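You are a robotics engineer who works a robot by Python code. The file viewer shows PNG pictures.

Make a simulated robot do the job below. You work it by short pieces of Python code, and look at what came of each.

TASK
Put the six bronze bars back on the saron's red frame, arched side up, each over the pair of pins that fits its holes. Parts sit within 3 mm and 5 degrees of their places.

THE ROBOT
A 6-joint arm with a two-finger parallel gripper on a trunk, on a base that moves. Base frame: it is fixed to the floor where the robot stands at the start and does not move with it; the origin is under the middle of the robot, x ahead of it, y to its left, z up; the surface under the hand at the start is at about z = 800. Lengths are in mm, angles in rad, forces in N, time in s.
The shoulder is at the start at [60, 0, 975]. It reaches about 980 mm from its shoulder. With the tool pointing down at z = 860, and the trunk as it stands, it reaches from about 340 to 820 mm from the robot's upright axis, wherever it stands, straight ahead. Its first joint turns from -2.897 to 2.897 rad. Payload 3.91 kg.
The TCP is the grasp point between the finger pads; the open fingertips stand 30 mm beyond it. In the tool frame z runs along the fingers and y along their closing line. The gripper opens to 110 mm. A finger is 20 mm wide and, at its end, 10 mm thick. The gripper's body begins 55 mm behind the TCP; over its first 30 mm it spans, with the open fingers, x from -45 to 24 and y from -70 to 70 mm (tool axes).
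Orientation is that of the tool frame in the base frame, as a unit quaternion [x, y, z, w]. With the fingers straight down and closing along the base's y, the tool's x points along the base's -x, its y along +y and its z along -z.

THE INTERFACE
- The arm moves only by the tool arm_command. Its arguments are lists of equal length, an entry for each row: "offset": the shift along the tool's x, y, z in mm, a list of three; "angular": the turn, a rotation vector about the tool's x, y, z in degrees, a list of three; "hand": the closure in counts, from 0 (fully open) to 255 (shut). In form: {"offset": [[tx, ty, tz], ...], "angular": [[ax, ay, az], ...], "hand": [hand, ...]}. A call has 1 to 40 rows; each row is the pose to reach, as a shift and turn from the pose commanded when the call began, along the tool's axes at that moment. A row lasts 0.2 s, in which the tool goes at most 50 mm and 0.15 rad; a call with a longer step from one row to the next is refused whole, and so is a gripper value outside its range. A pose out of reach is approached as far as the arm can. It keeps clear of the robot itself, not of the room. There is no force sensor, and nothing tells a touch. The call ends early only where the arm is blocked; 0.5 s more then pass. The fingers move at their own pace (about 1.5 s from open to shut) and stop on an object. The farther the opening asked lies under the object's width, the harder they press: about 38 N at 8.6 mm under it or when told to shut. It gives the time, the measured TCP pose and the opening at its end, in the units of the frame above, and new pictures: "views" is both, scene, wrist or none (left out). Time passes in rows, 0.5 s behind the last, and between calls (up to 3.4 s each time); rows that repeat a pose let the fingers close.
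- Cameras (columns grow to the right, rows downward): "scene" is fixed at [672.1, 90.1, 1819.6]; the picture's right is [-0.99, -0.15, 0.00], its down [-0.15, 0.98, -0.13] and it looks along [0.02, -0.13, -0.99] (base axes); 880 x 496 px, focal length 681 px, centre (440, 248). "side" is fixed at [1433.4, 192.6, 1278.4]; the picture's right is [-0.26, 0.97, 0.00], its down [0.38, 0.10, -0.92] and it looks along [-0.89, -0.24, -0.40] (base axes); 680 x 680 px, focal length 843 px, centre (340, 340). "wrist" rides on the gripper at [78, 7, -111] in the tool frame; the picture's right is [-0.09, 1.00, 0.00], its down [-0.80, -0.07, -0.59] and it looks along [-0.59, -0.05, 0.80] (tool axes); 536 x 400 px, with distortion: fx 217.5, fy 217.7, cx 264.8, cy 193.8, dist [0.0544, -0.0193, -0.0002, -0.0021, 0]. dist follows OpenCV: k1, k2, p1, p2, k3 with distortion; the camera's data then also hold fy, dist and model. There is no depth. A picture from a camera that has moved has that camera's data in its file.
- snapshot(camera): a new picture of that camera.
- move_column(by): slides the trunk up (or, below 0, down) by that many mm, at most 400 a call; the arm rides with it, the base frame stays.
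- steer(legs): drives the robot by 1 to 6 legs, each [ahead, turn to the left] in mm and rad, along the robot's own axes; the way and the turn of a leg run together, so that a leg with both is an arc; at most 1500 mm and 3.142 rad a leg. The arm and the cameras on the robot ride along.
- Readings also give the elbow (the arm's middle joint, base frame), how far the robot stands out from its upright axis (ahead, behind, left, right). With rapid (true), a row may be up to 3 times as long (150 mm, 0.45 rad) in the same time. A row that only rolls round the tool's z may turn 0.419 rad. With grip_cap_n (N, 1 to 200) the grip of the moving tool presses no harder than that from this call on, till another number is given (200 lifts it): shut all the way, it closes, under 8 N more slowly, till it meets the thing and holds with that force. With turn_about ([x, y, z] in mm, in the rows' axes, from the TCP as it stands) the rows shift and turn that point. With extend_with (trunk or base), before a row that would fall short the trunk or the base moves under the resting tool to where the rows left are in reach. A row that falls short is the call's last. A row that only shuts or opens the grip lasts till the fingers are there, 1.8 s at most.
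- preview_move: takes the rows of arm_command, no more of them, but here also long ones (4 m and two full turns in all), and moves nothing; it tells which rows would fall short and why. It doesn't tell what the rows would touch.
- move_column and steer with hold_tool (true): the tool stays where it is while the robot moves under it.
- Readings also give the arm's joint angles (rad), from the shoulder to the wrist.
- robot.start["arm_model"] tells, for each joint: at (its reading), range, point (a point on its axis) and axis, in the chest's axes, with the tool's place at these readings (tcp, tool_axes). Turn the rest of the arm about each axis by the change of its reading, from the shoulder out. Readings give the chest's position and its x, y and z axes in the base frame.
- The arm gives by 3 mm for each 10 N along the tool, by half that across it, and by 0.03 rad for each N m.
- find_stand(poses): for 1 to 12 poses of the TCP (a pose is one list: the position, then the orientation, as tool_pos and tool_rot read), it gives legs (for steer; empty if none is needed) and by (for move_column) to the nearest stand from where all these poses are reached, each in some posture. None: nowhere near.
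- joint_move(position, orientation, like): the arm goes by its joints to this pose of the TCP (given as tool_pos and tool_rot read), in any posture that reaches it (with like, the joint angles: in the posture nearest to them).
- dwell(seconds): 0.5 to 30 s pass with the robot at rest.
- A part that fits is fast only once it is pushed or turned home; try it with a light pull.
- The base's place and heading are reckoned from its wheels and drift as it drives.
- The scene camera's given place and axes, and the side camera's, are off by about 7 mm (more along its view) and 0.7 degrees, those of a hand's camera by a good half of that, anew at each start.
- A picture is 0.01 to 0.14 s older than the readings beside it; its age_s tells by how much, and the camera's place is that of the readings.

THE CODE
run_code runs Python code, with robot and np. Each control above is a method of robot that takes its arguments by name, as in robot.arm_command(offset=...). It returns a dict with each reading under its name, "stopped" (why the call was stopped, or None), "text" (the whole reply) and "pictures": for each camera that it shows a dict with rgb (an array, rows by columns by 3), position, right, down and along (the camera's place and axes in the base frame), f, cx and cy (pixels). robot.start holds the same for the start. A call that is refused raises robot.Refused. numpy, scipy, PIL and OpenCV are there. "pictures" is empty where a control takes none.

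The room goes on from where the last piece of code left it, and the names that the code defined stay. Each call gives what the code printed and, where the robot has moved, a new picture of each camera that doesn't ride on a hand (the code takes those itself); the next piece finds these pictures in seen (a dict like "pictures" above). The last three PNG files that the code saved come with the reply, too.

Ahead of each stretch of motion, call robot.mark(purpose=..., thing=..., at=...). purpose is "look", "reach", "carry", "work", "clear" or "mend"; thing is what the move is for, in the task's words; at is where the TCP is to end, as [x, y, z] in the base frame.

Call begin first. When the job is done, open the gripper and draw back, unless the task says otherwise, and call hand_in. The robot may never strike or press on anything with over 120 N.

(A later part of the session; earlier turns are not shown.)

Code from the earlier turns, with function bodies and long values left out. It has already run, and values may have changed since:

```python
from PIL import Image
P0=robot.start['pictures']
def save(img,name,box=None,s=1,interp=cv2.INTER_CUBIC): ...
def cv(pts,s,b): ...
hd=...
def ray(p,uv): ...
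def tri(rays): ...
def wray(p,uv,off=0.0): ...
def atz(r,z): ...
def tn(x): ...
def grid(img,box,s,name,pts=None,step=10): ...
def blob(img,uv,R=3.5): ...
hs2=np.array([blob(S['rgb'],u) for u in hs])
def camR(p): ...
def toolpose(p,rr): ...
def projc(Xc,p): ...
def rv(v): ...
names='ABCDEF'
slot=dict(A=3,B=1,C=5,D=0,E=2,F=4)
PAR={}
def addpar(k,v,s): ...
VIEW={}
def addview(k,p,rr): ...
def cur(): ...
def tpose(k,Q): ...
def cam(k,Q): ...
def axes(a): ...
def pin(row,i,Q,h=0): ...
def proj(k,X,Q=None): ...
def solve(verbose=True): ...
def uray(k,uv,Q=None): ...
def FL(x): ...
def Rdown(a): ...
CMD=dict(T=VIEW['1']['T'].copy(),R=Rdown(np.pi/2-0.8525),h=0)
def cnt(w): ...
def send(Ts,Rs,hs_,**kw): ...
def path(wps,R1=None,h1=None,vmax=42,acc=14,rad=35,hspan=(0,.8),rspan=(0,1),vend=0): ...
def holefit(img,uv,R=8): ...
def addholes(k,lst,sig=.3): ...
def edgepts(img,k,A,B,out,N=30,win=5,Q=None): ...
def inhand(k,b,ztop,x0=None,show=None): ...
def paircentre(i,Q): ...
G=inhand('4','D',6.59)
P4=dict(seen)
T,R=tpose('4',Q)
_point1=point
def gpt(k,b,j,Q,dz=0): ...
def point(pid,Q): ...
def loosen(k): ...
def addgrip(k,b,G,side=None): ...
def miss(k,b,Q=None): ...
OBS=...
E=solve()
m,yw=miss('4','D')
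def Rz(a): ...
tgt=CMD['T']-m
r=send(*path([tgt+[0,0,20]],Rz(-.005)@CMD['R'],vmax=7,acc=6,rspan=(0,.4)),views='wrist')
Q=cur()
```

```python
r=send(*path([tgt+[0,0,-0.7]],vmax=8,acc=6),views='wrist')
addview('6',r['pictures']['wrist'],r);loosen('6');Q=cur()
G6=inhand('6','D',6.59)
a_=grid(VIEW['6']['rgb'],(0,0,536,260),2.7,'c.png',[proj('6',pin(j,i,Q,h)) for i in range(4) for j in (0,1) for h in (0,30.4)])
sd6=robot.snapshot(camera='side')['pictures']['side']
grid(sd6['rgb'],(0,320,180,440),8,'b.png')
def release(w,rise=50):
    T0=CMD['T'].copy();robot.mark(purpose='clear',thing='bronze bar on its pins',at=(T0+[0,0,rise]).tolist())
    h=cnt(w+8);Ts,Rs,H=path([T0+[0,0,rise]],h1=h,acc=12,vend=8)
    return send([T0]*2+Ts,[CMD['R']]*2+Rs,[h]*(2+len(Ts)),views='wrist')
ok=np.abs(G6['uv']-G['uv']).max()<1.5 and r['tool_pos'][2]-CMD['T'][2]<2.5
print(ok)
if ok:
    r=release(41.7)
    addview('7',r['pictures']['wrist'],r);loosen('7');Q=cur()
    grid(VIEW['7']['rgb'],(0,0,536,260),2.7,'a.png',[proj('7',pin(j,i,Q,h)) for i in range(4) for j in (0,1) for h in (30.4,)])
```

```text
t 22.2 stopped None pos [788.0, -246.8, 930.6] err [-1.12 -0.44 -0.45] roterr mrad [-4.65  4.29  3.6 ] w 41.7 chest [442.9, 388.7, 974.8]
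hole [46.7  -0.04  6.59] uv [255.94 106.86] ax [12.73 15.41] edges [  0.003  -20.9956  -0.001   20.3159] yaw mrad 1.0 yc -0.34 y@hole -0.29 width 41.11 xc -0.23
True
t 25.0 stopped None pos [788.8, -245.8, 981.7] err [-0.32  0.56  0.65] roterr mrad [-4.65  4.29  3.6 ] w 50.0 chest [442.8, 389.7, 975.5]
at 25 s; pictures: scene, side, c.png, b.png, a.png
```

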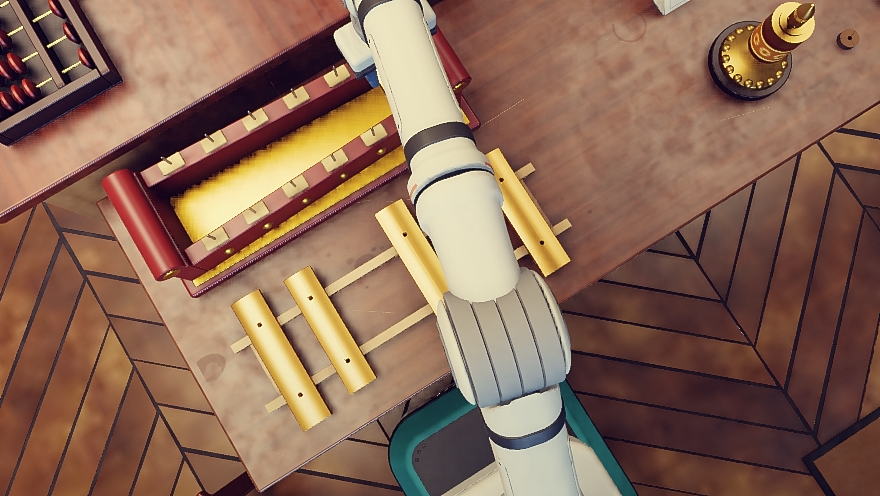

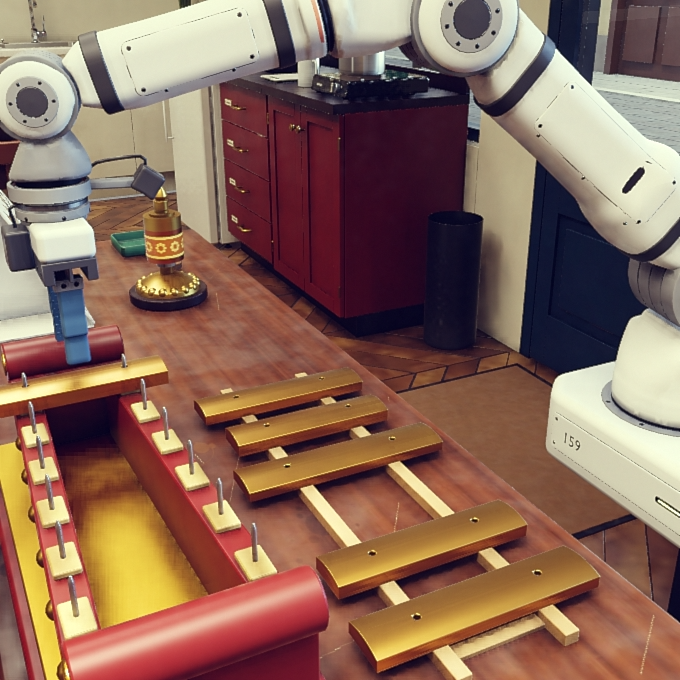

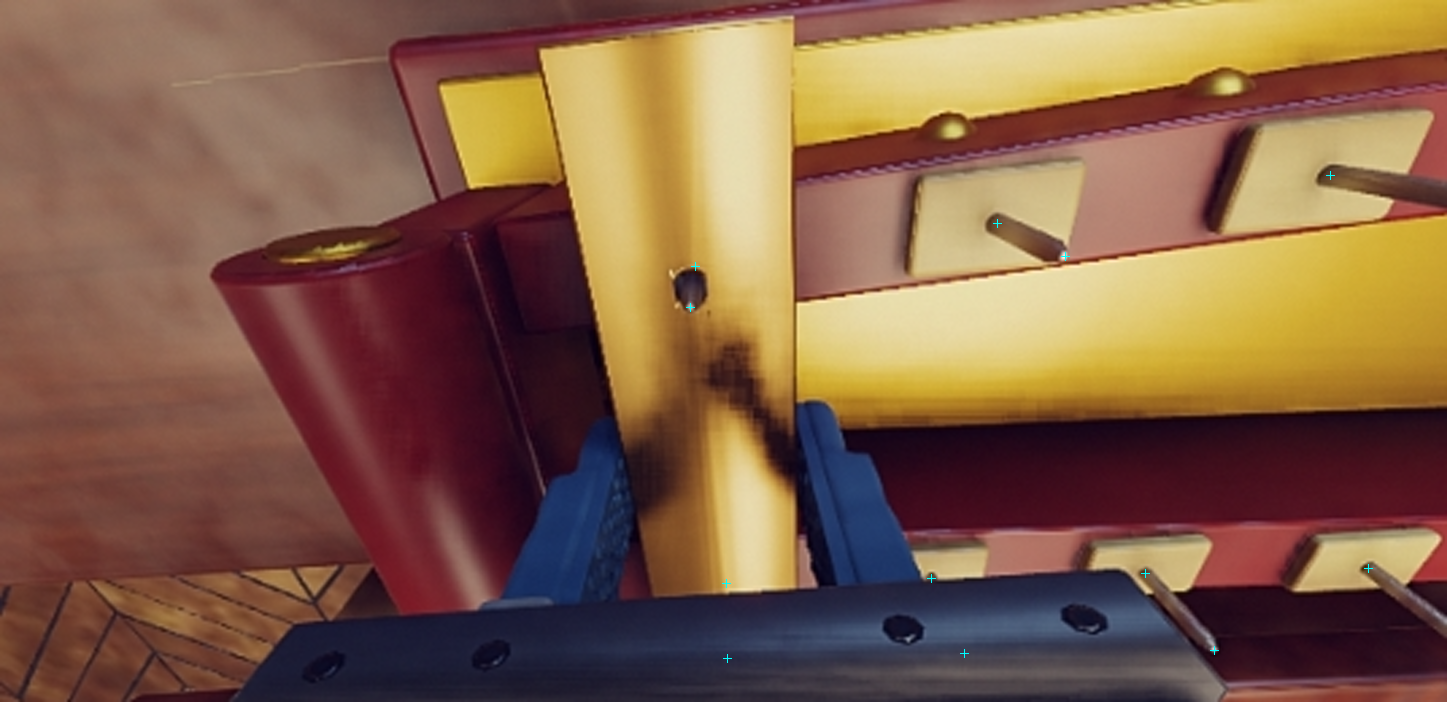

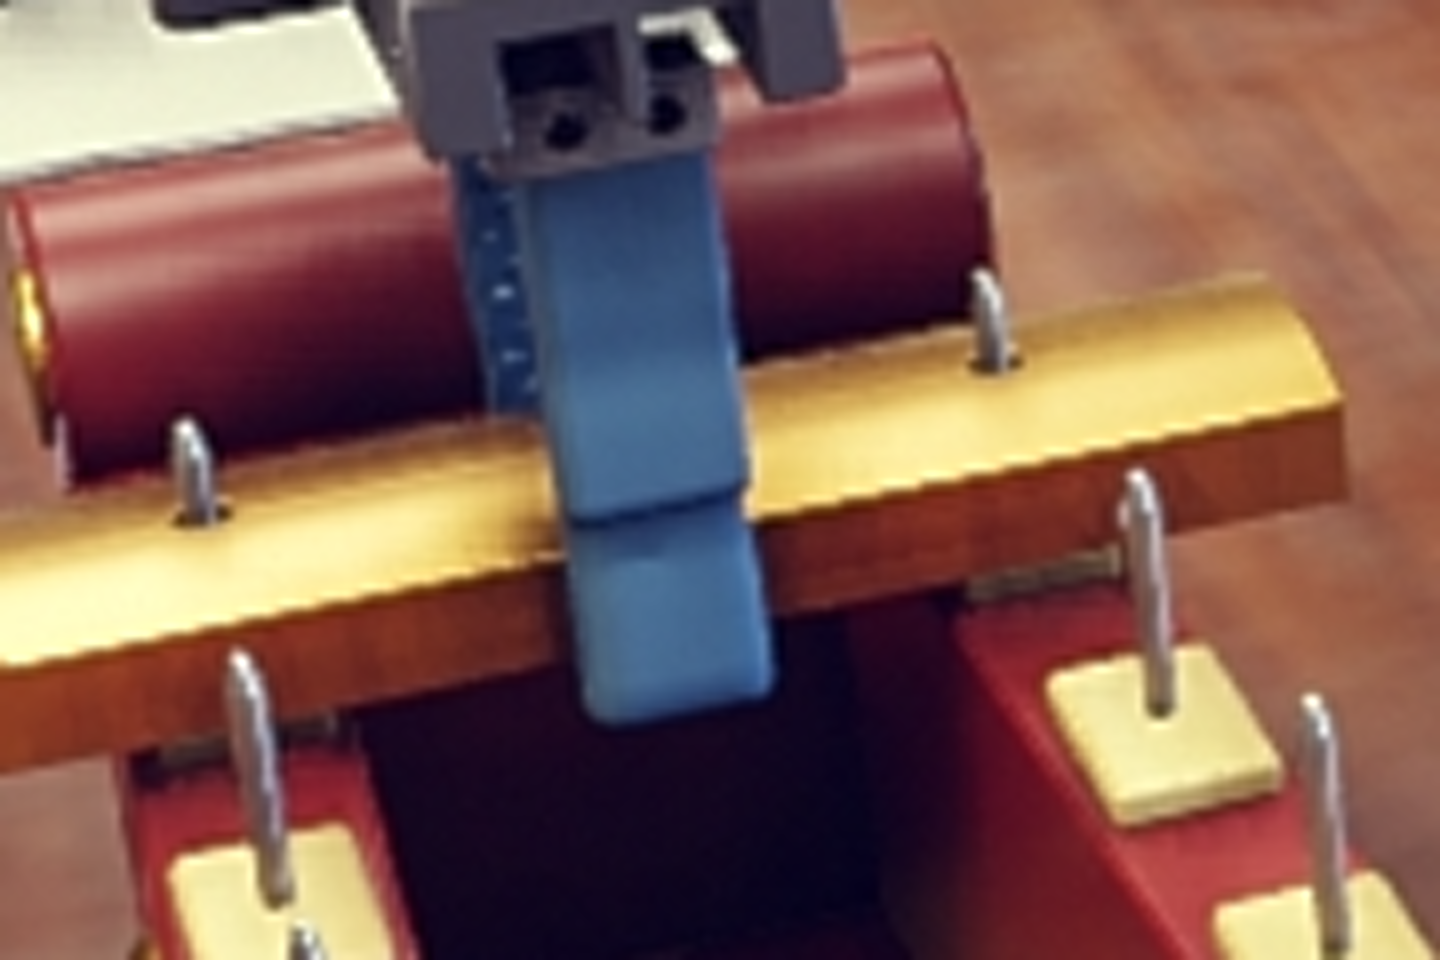

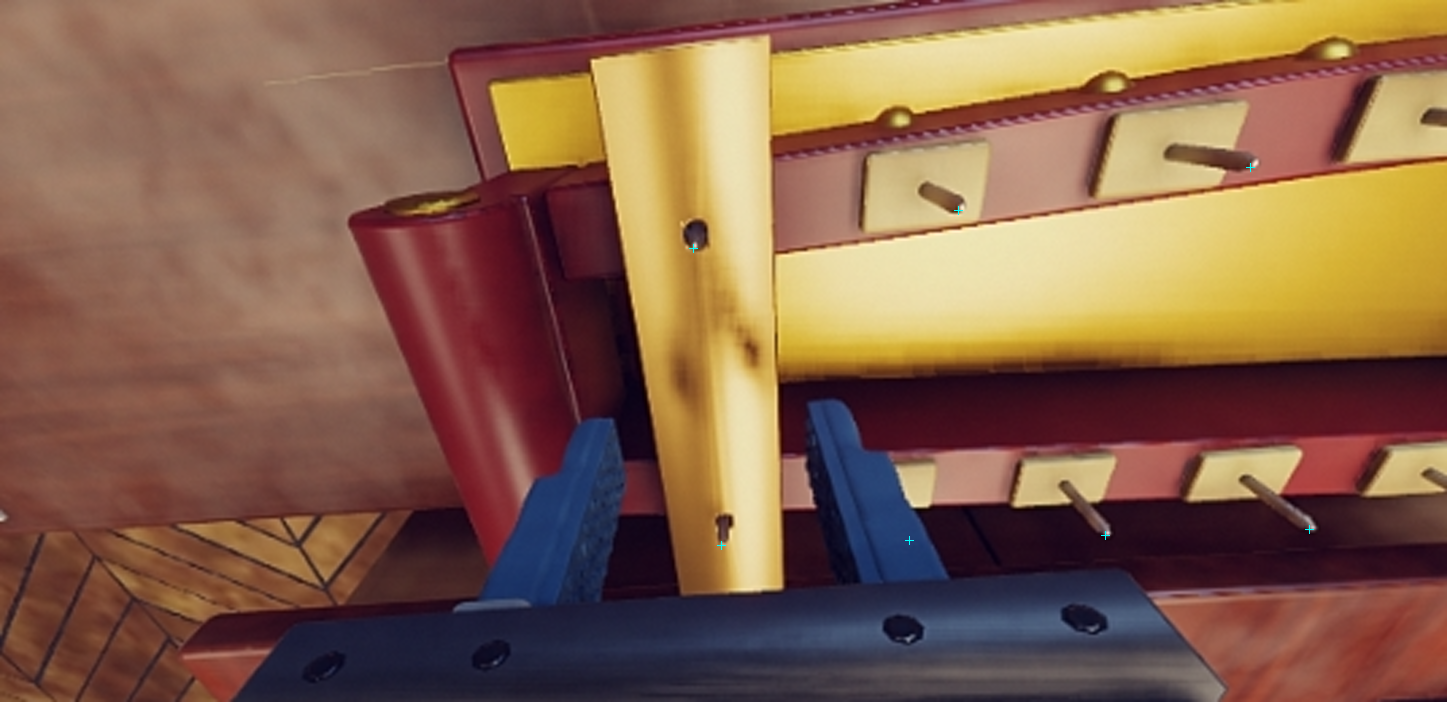

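```python
WID={b:41.7+.9*slot[b] for b in names}
vn=[7]
def newview(r):
    vn[0]+=1;k=str(vn[0]);addview(k,r['pictures']['wrist'],r);loosen(k);return k
def pick(b,label):
    Q=cur();x,y,a=Q['bar'+b];tt,nn=axes(a);g=np.array([x,y,837.])+tt*.7
    robot.mark(purpose='reach',thing=label,at=g.tolist())
    top=np.array([g[0],g[1],CMD['T'][2]])
    Ts,Rs,H=path([top,g],Rdown(a+.002),cnt(WID[b]+20),rad=95,acc=12,hspan=(.1,.5),rspan=(0,.7))
    Ts+=[Ts[-1]]*2;Rs+=[Rs[-1]]*2;H+=[H[-1],255]
    r=send(Ts,Rs,H,views='wrist');k=newview(r);Q=cur()
    T,R=tpose(k,Q);zt=R.T@((point(('h',b,0),Q)+point(('h',b,1),Q))/2-T);print('bar in tool before',zt)
    G=inhand(k,b,zt[2]);return r,k,G
def carry(b,label,G):
    Q=cur();pc=paircentre(slot[b],Q);af=Q['frame'][2];x,y=CMD['T'][:2]
    R1=Rdown(af);p=pc-R1@np.array([G['c'][0],G['c'][1],0])+[.6,-.3,0]
    robot.mark(purpose='carry',thing=label,at=[p[0],p[1],931])
    r=send(*path([[x,y,995],[p[0],p[1],995],[p[0],p[1],972]],R1,rad=75,acc=12),views='wrist')
    k=newview(r);G2=inhand(k,b,G['c'][2]);return r,k,G2
def showhover(k,b,G):
    Q=cur();T,R=tpose(k,Q);s=Q['frame'][6]+Q['frame'][7]*slot[b]
    grid(VIEW[k]['rgb'],(0,20,536,110),3,'a.png')
    im=[grid(VIEW[k]['rgb'],(x0,20,x0+268,230),5,None,[proj(k,pin(j,i,Q,h)) for i in range(max(0,slot[b]-3),min(6,slot[b]+4)) for j in (0,1) for h in (0,30.5)]) for x0 in (0,268)]
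    Image.fromarray(im[0]).save('a.png');Image.fromarray(im[1]).save('b.png')
    sd_=robot.snapshot(camera='side')['pictures']['side']['rgb']
    U=np.array([proj('side',T+R@(G['c']+[sx*s/2,0,0])) for sx in (-1,1)]);y0=int(U[:,1].min())-25;x0=max(0,int(U[0,0])-25);x1=int(U[1,0])+25
    print('side box',x0,y0,'pred',(U-[x0,y0])*6)
    grid(sd_,(x0,y0,x1,y0+130),6,'c.png',list(U)+[proj('side',pin(j,slot[b],Q,30.5)) for j in (0,1)])
    return sd_,U
r,k,G0=pick('B','second shortest bronze bar')
if abs(r['gripper_width']-WID['B'])<2.5 and abs(G0['c'][0])<3:
    r,k,G=carry('B','second shortest bronze bar',G0)
    sdi,U=showhover(k,'B',G)
```

```text
t 28.9 stopped None pos [642.8, -56.5, 837.6] err [0.27 0.66 0.6 ] roterr mrad [-4.47 -0.17  1.32] w 42.7 chest [442.7, 389.7, 975.5]
bar in tool before [-0.42 -1.09  9.02]
hole [49.01  0.04  9.02] uv [255.73 101.  ] ax [12.83 15.38] edges [  0.0007 -21.4873   0.0054  21.0319] yaw mrad 3.0 yc -0.23 y@hole -0.08 width 42.75 xc -0.67
t 31.9 stopped None pos [834.5, -204.2, 972.4] err [-2.09 -0.24  0.4 ] roterr mrad [-3.64  1.65  0.42] w 0.0 chest [442.8, 389.6, 975.5]
hole [51.57  1.47  9.02] uv [257.88  95.5 ] ax [ 8.62 19.51] edges [  0.0276 -22.109   -0.0011  21.1693] yaw mrad 13.2 yc -0.47 y@hole 0.21 width 41.84 xc 1.89
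side box 5 326 pred [[151.48 283.16]
 [831.72 152.34]]
at 32 s; pictures: scene, side, a.png, b.png, c.png
```

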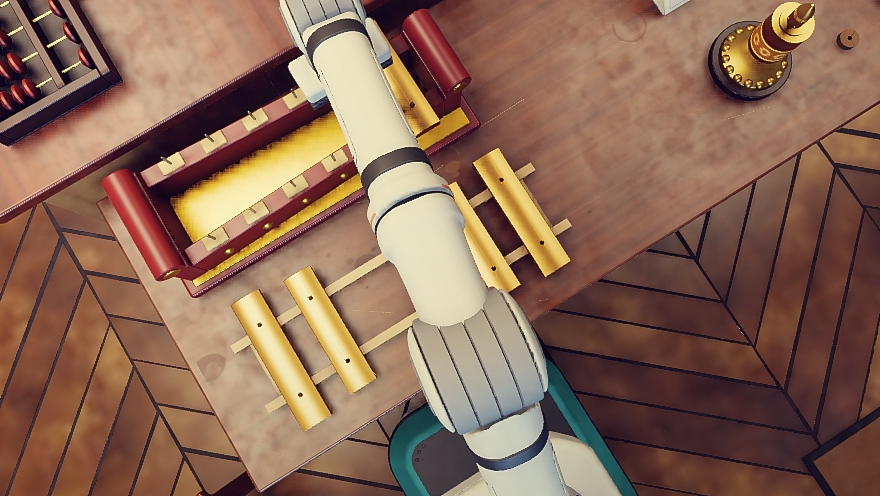

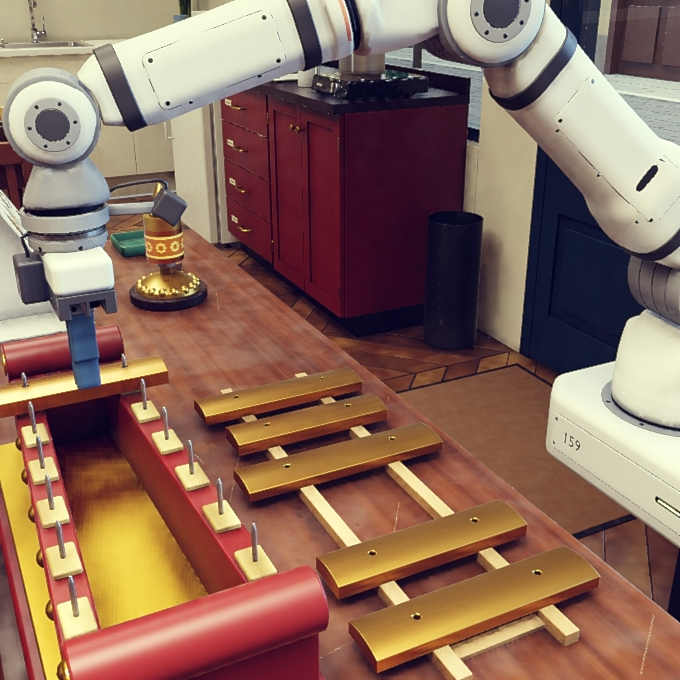

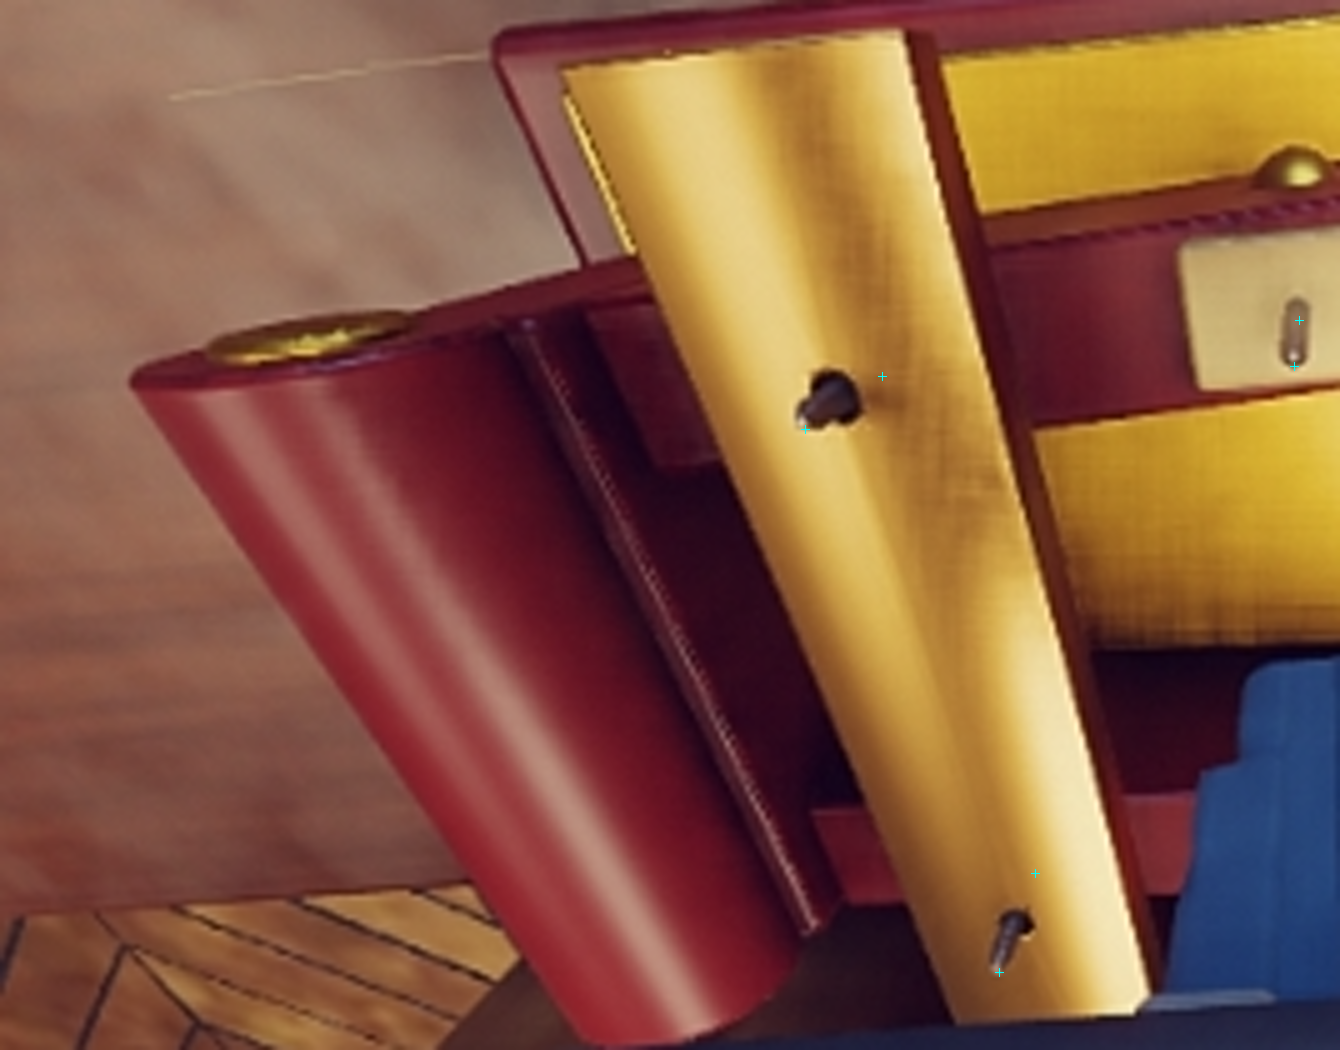

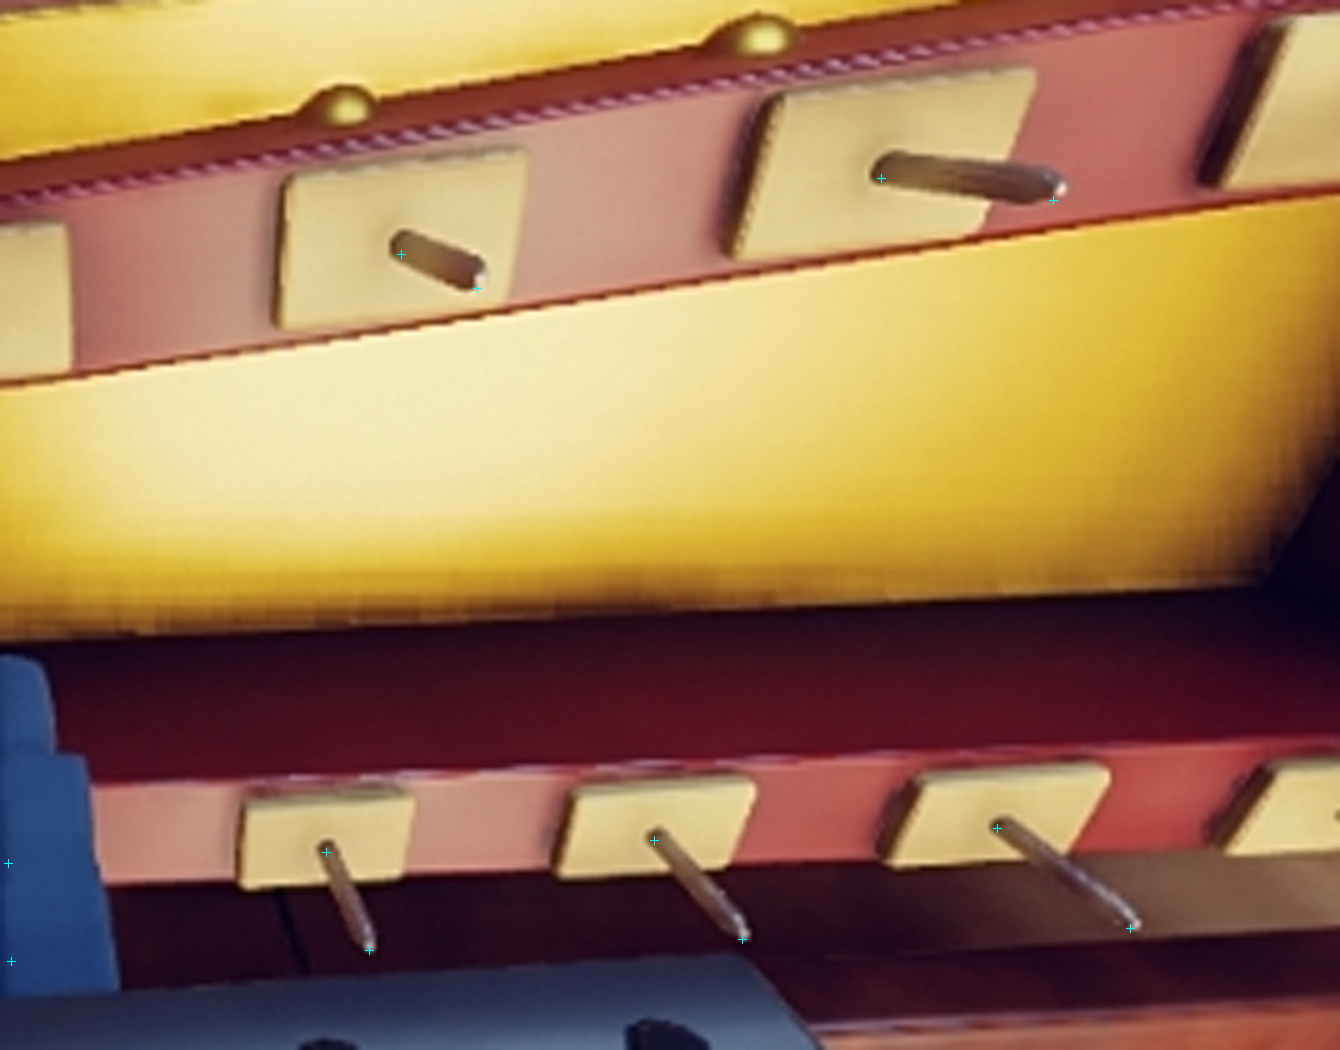

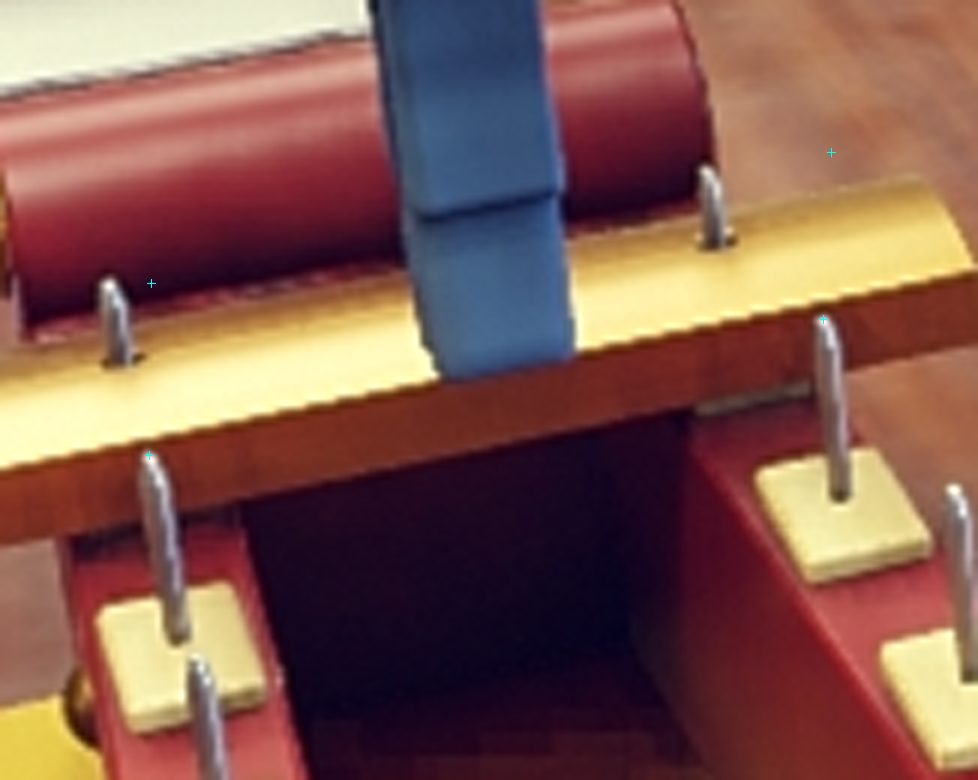

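```python
print(vn,k,r['text'])
a=grid(VIEW['8']['rgb'],(150,0,370,230),3.2,None);b=grid(VIEW['3']['rgb'],(150,0,370,230),3.2,None)
Image.fromarray(np.hstack([a,b])).save('a.png')
a=grid(P0['side']['rgb'],(180,360,460,500),5,None);b=grid(seen['side']['rgb'],(180,360,460,500),5,None)
Image.fromarray(np.vstack([a,b])).save('b.png')
a=grid(P0['scene']['rgb'],(420,140,580,310),4.5,None);b=grid(seen['scene']['rgb'],(420,140,580,310),4.5,None)
Image.fromarray(np.hstack([a,b])).save('c.png')
print(blob(seen['scene']['rgb'],hs2[3])-hs2[3])
for j in range(12):
    if j//2!=3: print(names[j//2],blob(seen['side']['rgb'],hd[j],3.5)-blob(P0['side']['rgb'],hd[j],3.5))
```

```text
[9] 9 clock: 31.9
tool_pos: [834.5, -204.2, 972.4]
tool_rot: [0.412, 0.911, -0.002, 0.0]
gripper_width: 0.0
joint angles: [0.143, 0.705, 0.0, 1.18, -0.003, 1.257, -0.147]
elbow: [637.1, 104.0, 1254.7]
joints allow a turn about the tool's z of: [3.142, -2.793]
trunk travel left (down, up): [-400.0, 210.0]
robot x, y, heading: [445.7, 389.0, -0.852]
stands out: [750.0, 260.0, 263.0, 263.0]
chest position: [442.8, 389.6, 975.5]
chest axes: [[0.6571, -0.7538, -0.0002], [0.7538, 0.6571, 0.0], [0.0002, -0.0002, 1.0]]
[ 1.27 -0.32]
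A [ 0.05 -0.21]
A [-0.06 -0.02]
B [-0.47 -0.83]
B [-0.41 -0.39]
C [0.01 0.01]
C [-0.03  0.01]
E [ 0.03 -0.02]
E [ 0.02 -0.01]
F [-0.02 -0.02]
F [-0.    0.01]
at 32 s; pictures: a.png, b.png, c.png
```

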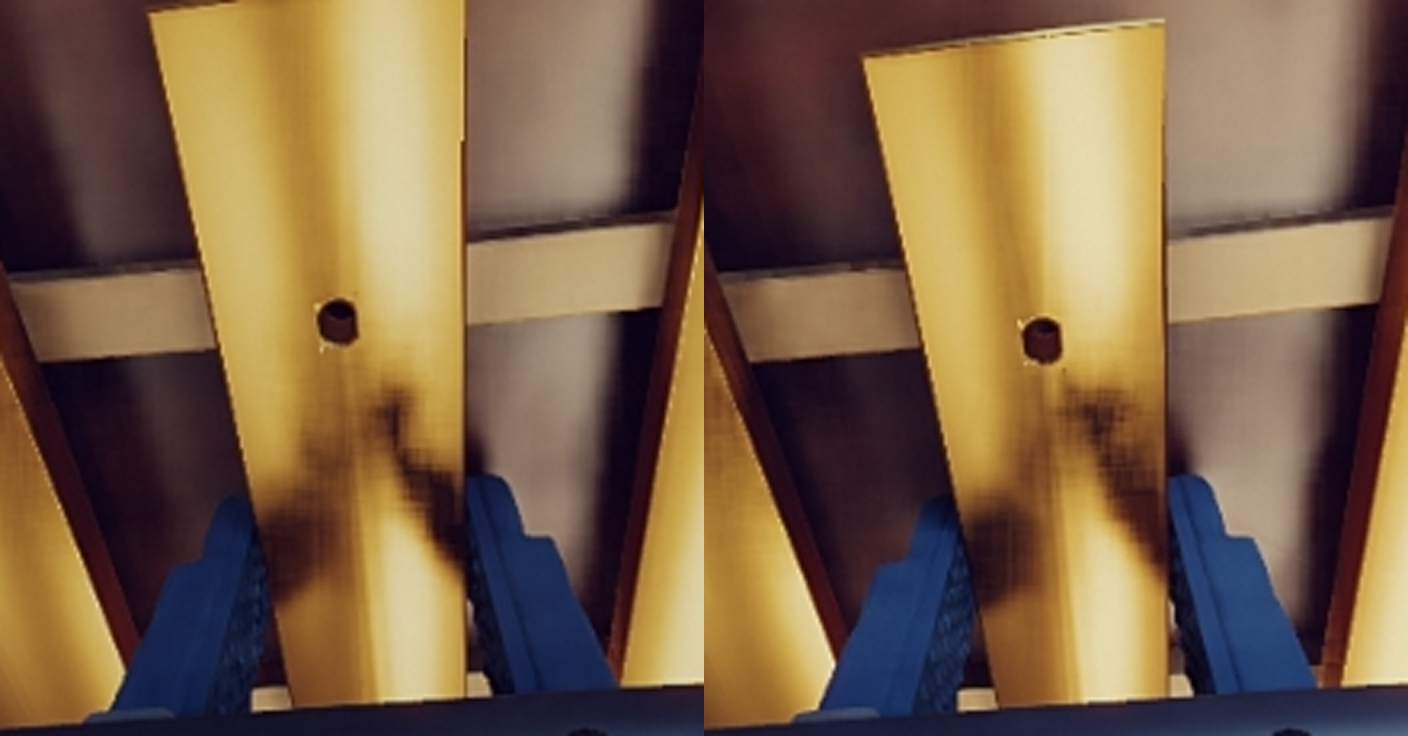

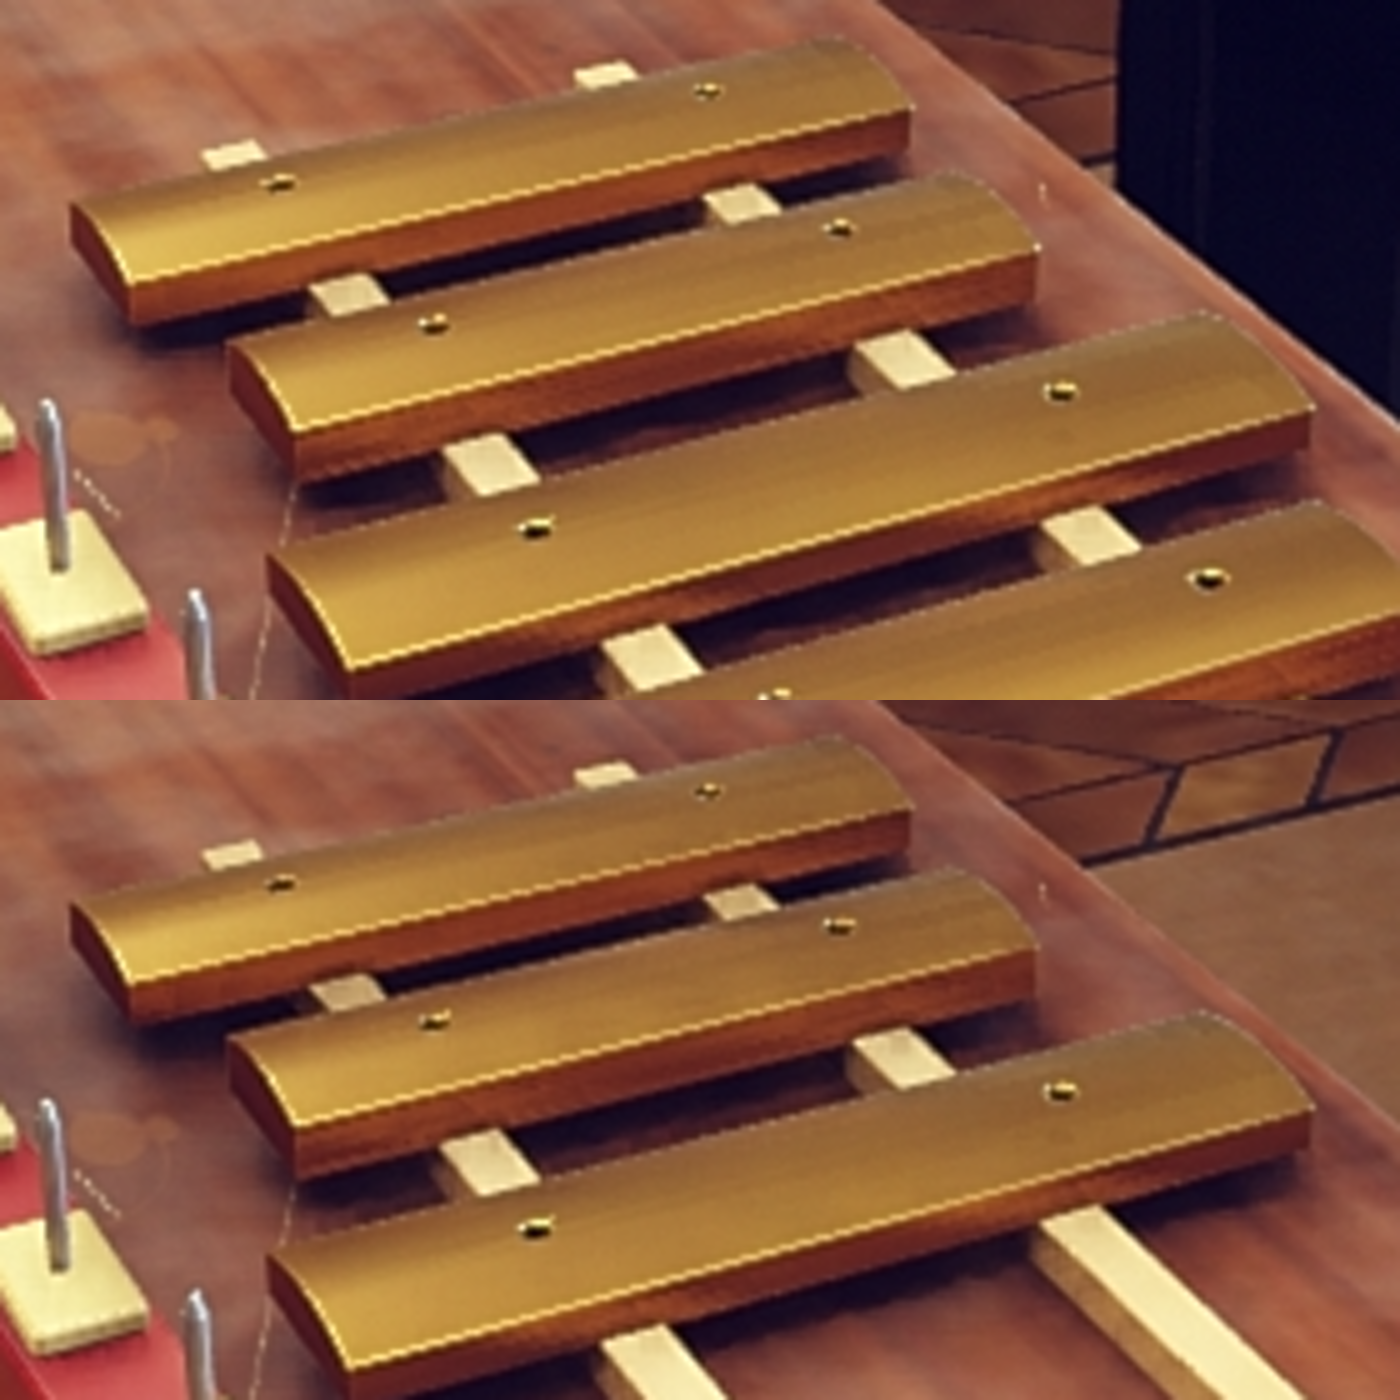

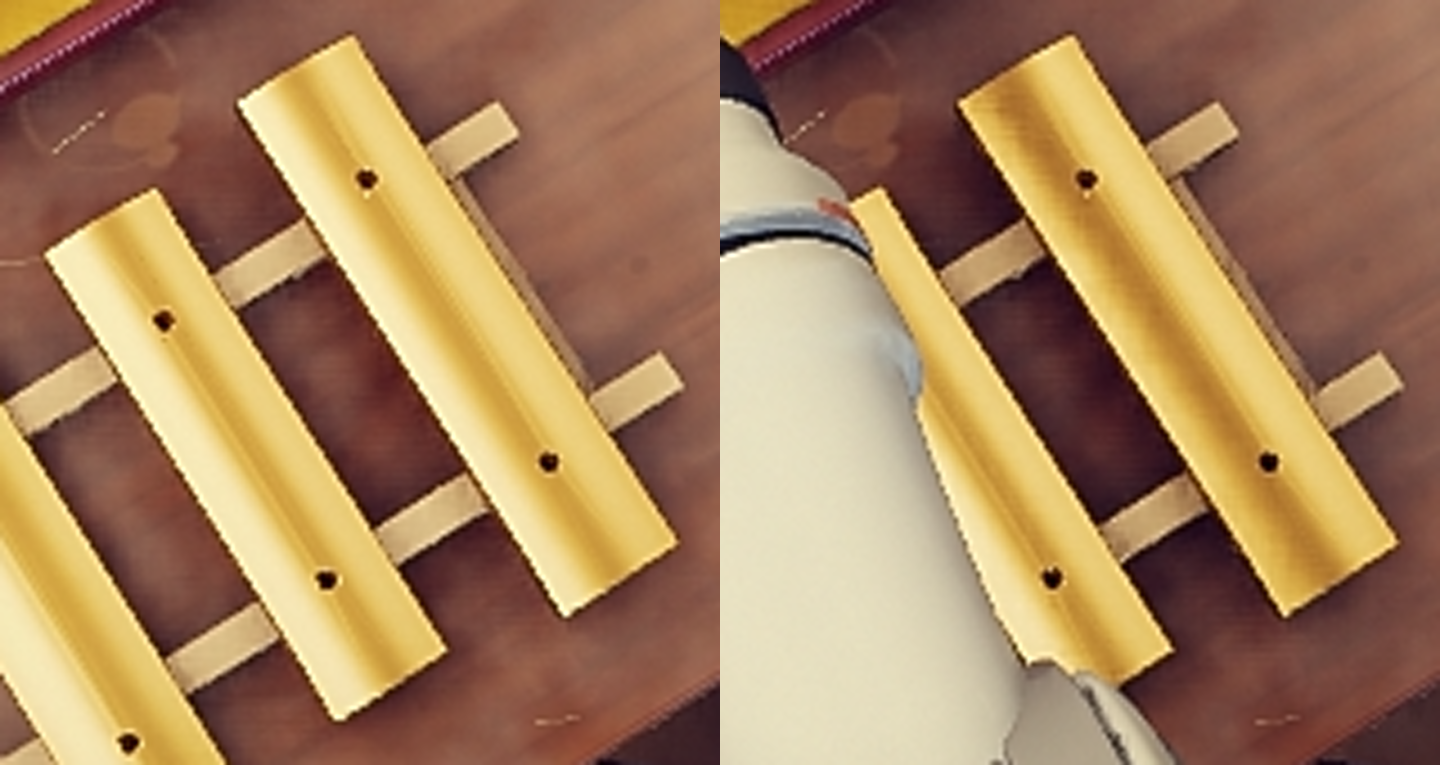

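```python
def pick(b,label,shift=(0,0),purpose='reach',via=None,z=836.):
    Q=cur();x,y,a=Q['bar'+b];tt,nn=axes(a);sh=np.array([*shift,0.]);g=np.array([x,y,z])+sh
    robot.mark(purpose=purpose,thing=label,at=g.tolist())
    zz=CMD['T'][2] if via is None else via
    wp=([] if via is None else [[*CMD['T'][:2],via]])+[[g[0],g[1],zz],g]
    Ts,Rs,H=path(wp,Rdown(a+.002),cnt(WID[b]+20),rad=95,acc=12,hspan=(.05,.5),rspan=(0,.7))
    Ts+=[Ts[-1]]*5;Rs+=[Rs[-1]]*5;H+=[H[-1]]+[255]*4
    r=send(Ts,Rs,H,views='wrist');k=newview(r);Q=cur()
    T,R=tpose(k,Q);zt=R.T@((point(('h',b,0),Q)+point(('h',b,1),Q))/2+sh-T);print('bar in tool before',zt)
    G=inhand(k,b,zt[2]);return r,k,G
r,k,G0=pick('B','second shortest bronze bar',(-1.8,-.75),'mend',via=992)
robot.mark(purpose='carry',thing='second shortest bronze bar',at=[836.6,-204,931])
r=send(*path([CMD['T']+[0,0,12]],acc=2,vmax=4),views='wrist');k=newview(r);G1=inhand(k,'B',G0['c'][2],show='a.png')
sd_=robot.snapshot(camera='side')['pictures']['side']['rgb']
grid(sd_,(180,340,460,500),5,'b.png')
```

```text
t 36.2 stopped None pos [639.8, -58.7, 835.8] err [-0.4  -0.33 -0.2 ] roterr mrad [-1.82  0.83 -3.15] w 42.9 chest [442.8, 389.6, 975.4]
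bar in tool before [0.01 0.03 7.41]
hole [50.11  0.04  7.41] uv [255.39  99.52] ax [13.4  14.65] edges [  0.0012 -21.5892   0.0048  20.9277] yaw mrad 3.0 yc -0.33 y@hole -0.18 width 42.70 xc 0.43
t 37.4 stopped None pos [639.2, -57.8, 847.3] err [-1.    0.57 -0.7 ] roterr mrad [-3.64  1.65  1.32] w 42.9 chest [442.8, 389.5, 975.4]
hole [50.07  0.08  7.41] uv [255.47  99.59] ax [13.67 14.9 ] edges [  0.0008 -21.5638   0.0068  20.8106] yaw mrad 3.8 yc -0.38 y@hole -0.19 width 42.67 xc 0.39
at 37 s; pictures: scene, side, a.png, b.png
```

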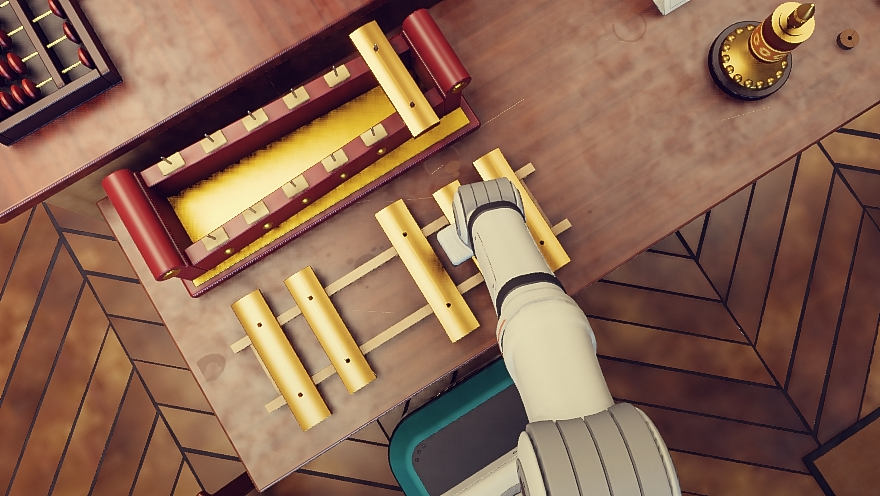

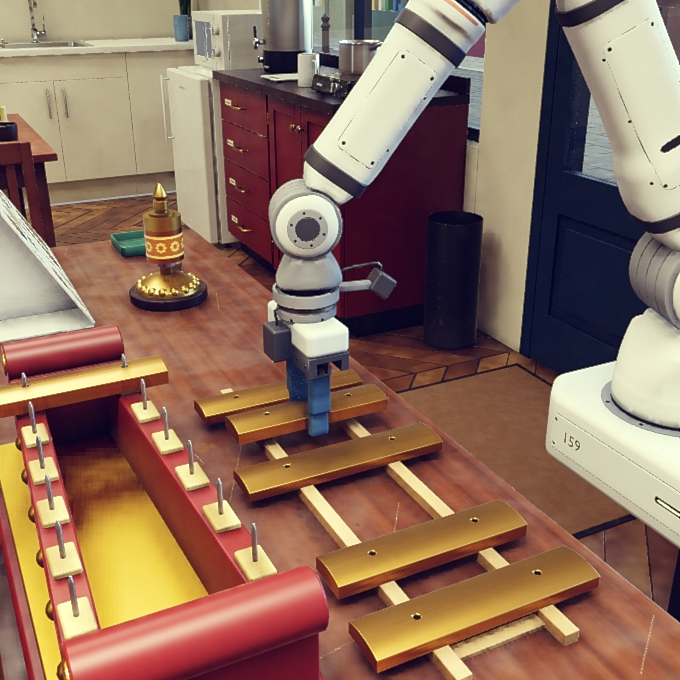

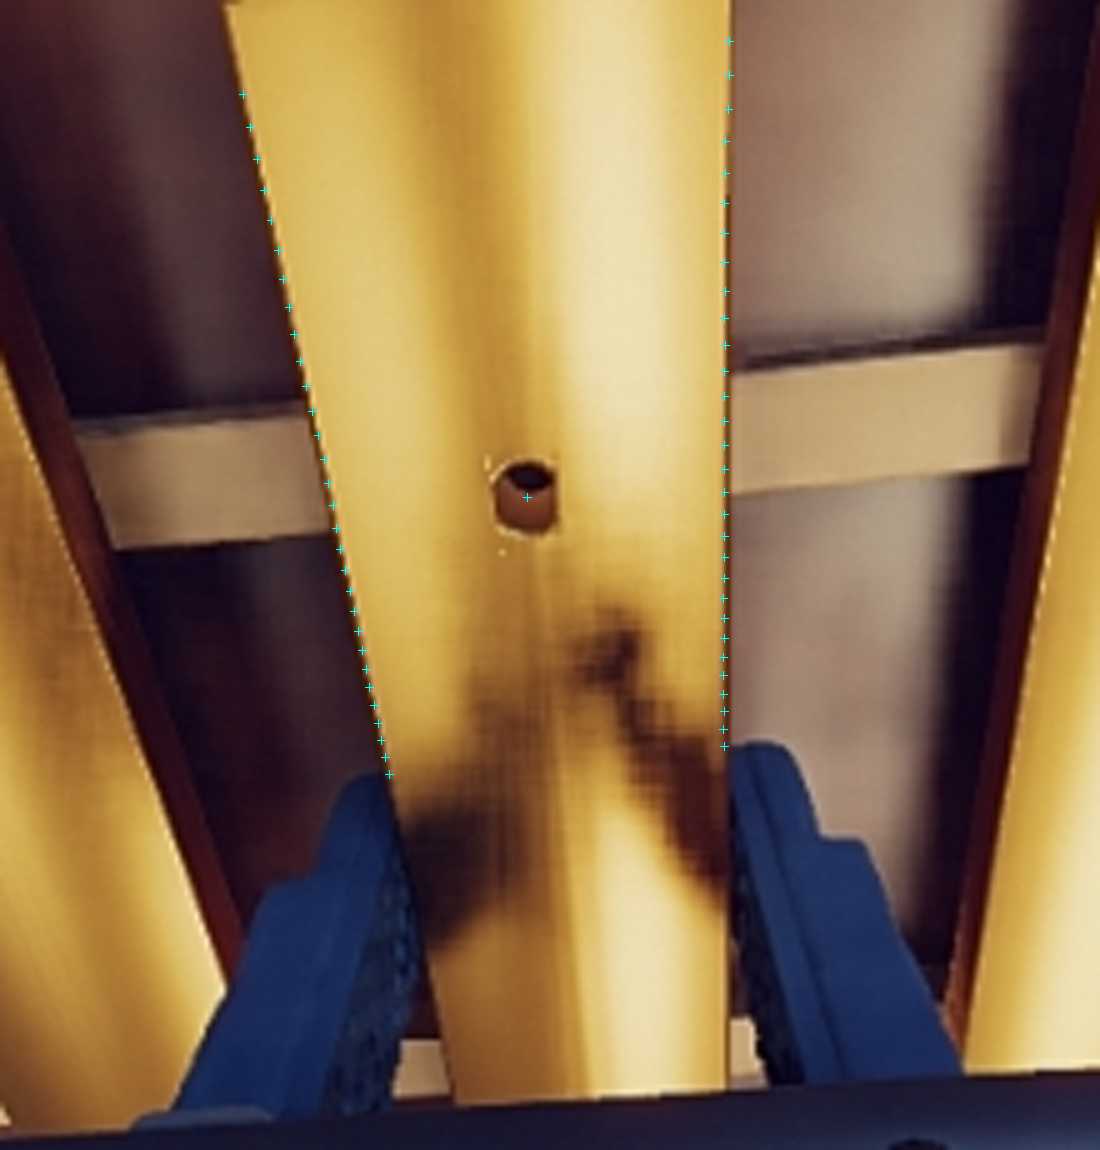

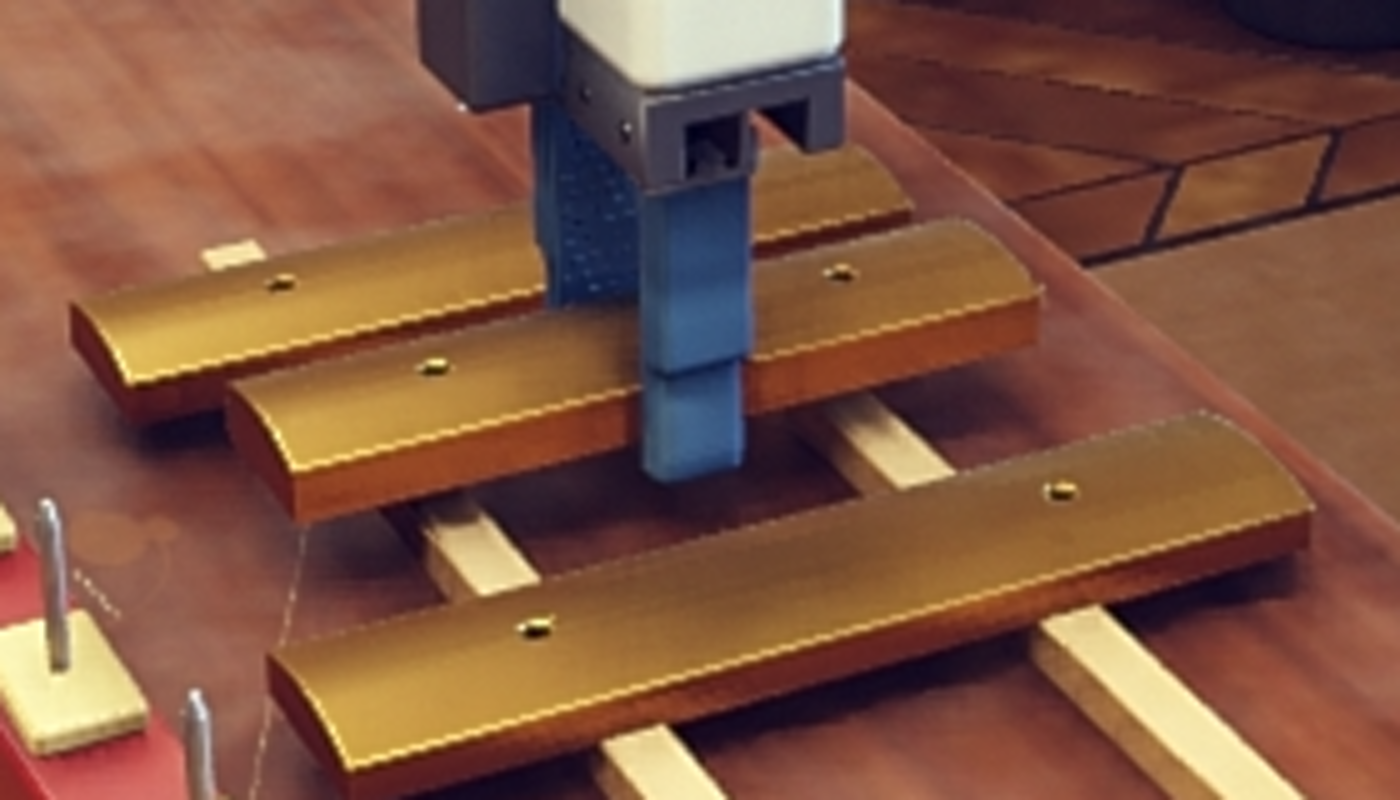

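```python
def carry(b,label,G,acc=7,vmax=32):
    Q=cur();pc=paircentre(slot[b],Q);af=Q['frame'][2];x,y=CMD['T'][:2]
    R1=Rdown(af);p=pc-R1@np.array([G['c'][0],G['c'][1],0])+[.9,-.3,0]
    robot.mark(purpose='carry',thing=label,at=[p[0],p[1],931])
    r=send(*path([[x,y,992],[p[0],p[1],992],[p[0],p[1],971]],R1,rad=75,acc=acc,vmax=vmax),views='wrist')
    k=newview(r);G2=inhand(k,b,G['c'][2]);return r,k,G2
r,k,G=carry('B','second shortest bronze bar',G1)
sdi,U=showhover(k,'B',G)
```

```text
t 41.7 stopped None pos [837.1, -204.0, 971.9] err [-0.61  0.66  0.9 ] roterr mrad [-3.64  1.65  0.42] w 42.9 chest [443.8, 388.8, 974.7]
hole [49.95 -0.12  7.41] uv [255.12  99.87] ax [13.12 14.42] edges [  0.0009 -21.5369   0.0079  20.6948] yaw mrad 4.4 yc -0.42 y@hole -0.20 width 42.58 xc 0.27
side box 0 326 pred [[151.01 280.37]
 [836.41 153.04]]
at 42 s; pictures: scene, side, a.png, b.png, c.png
```

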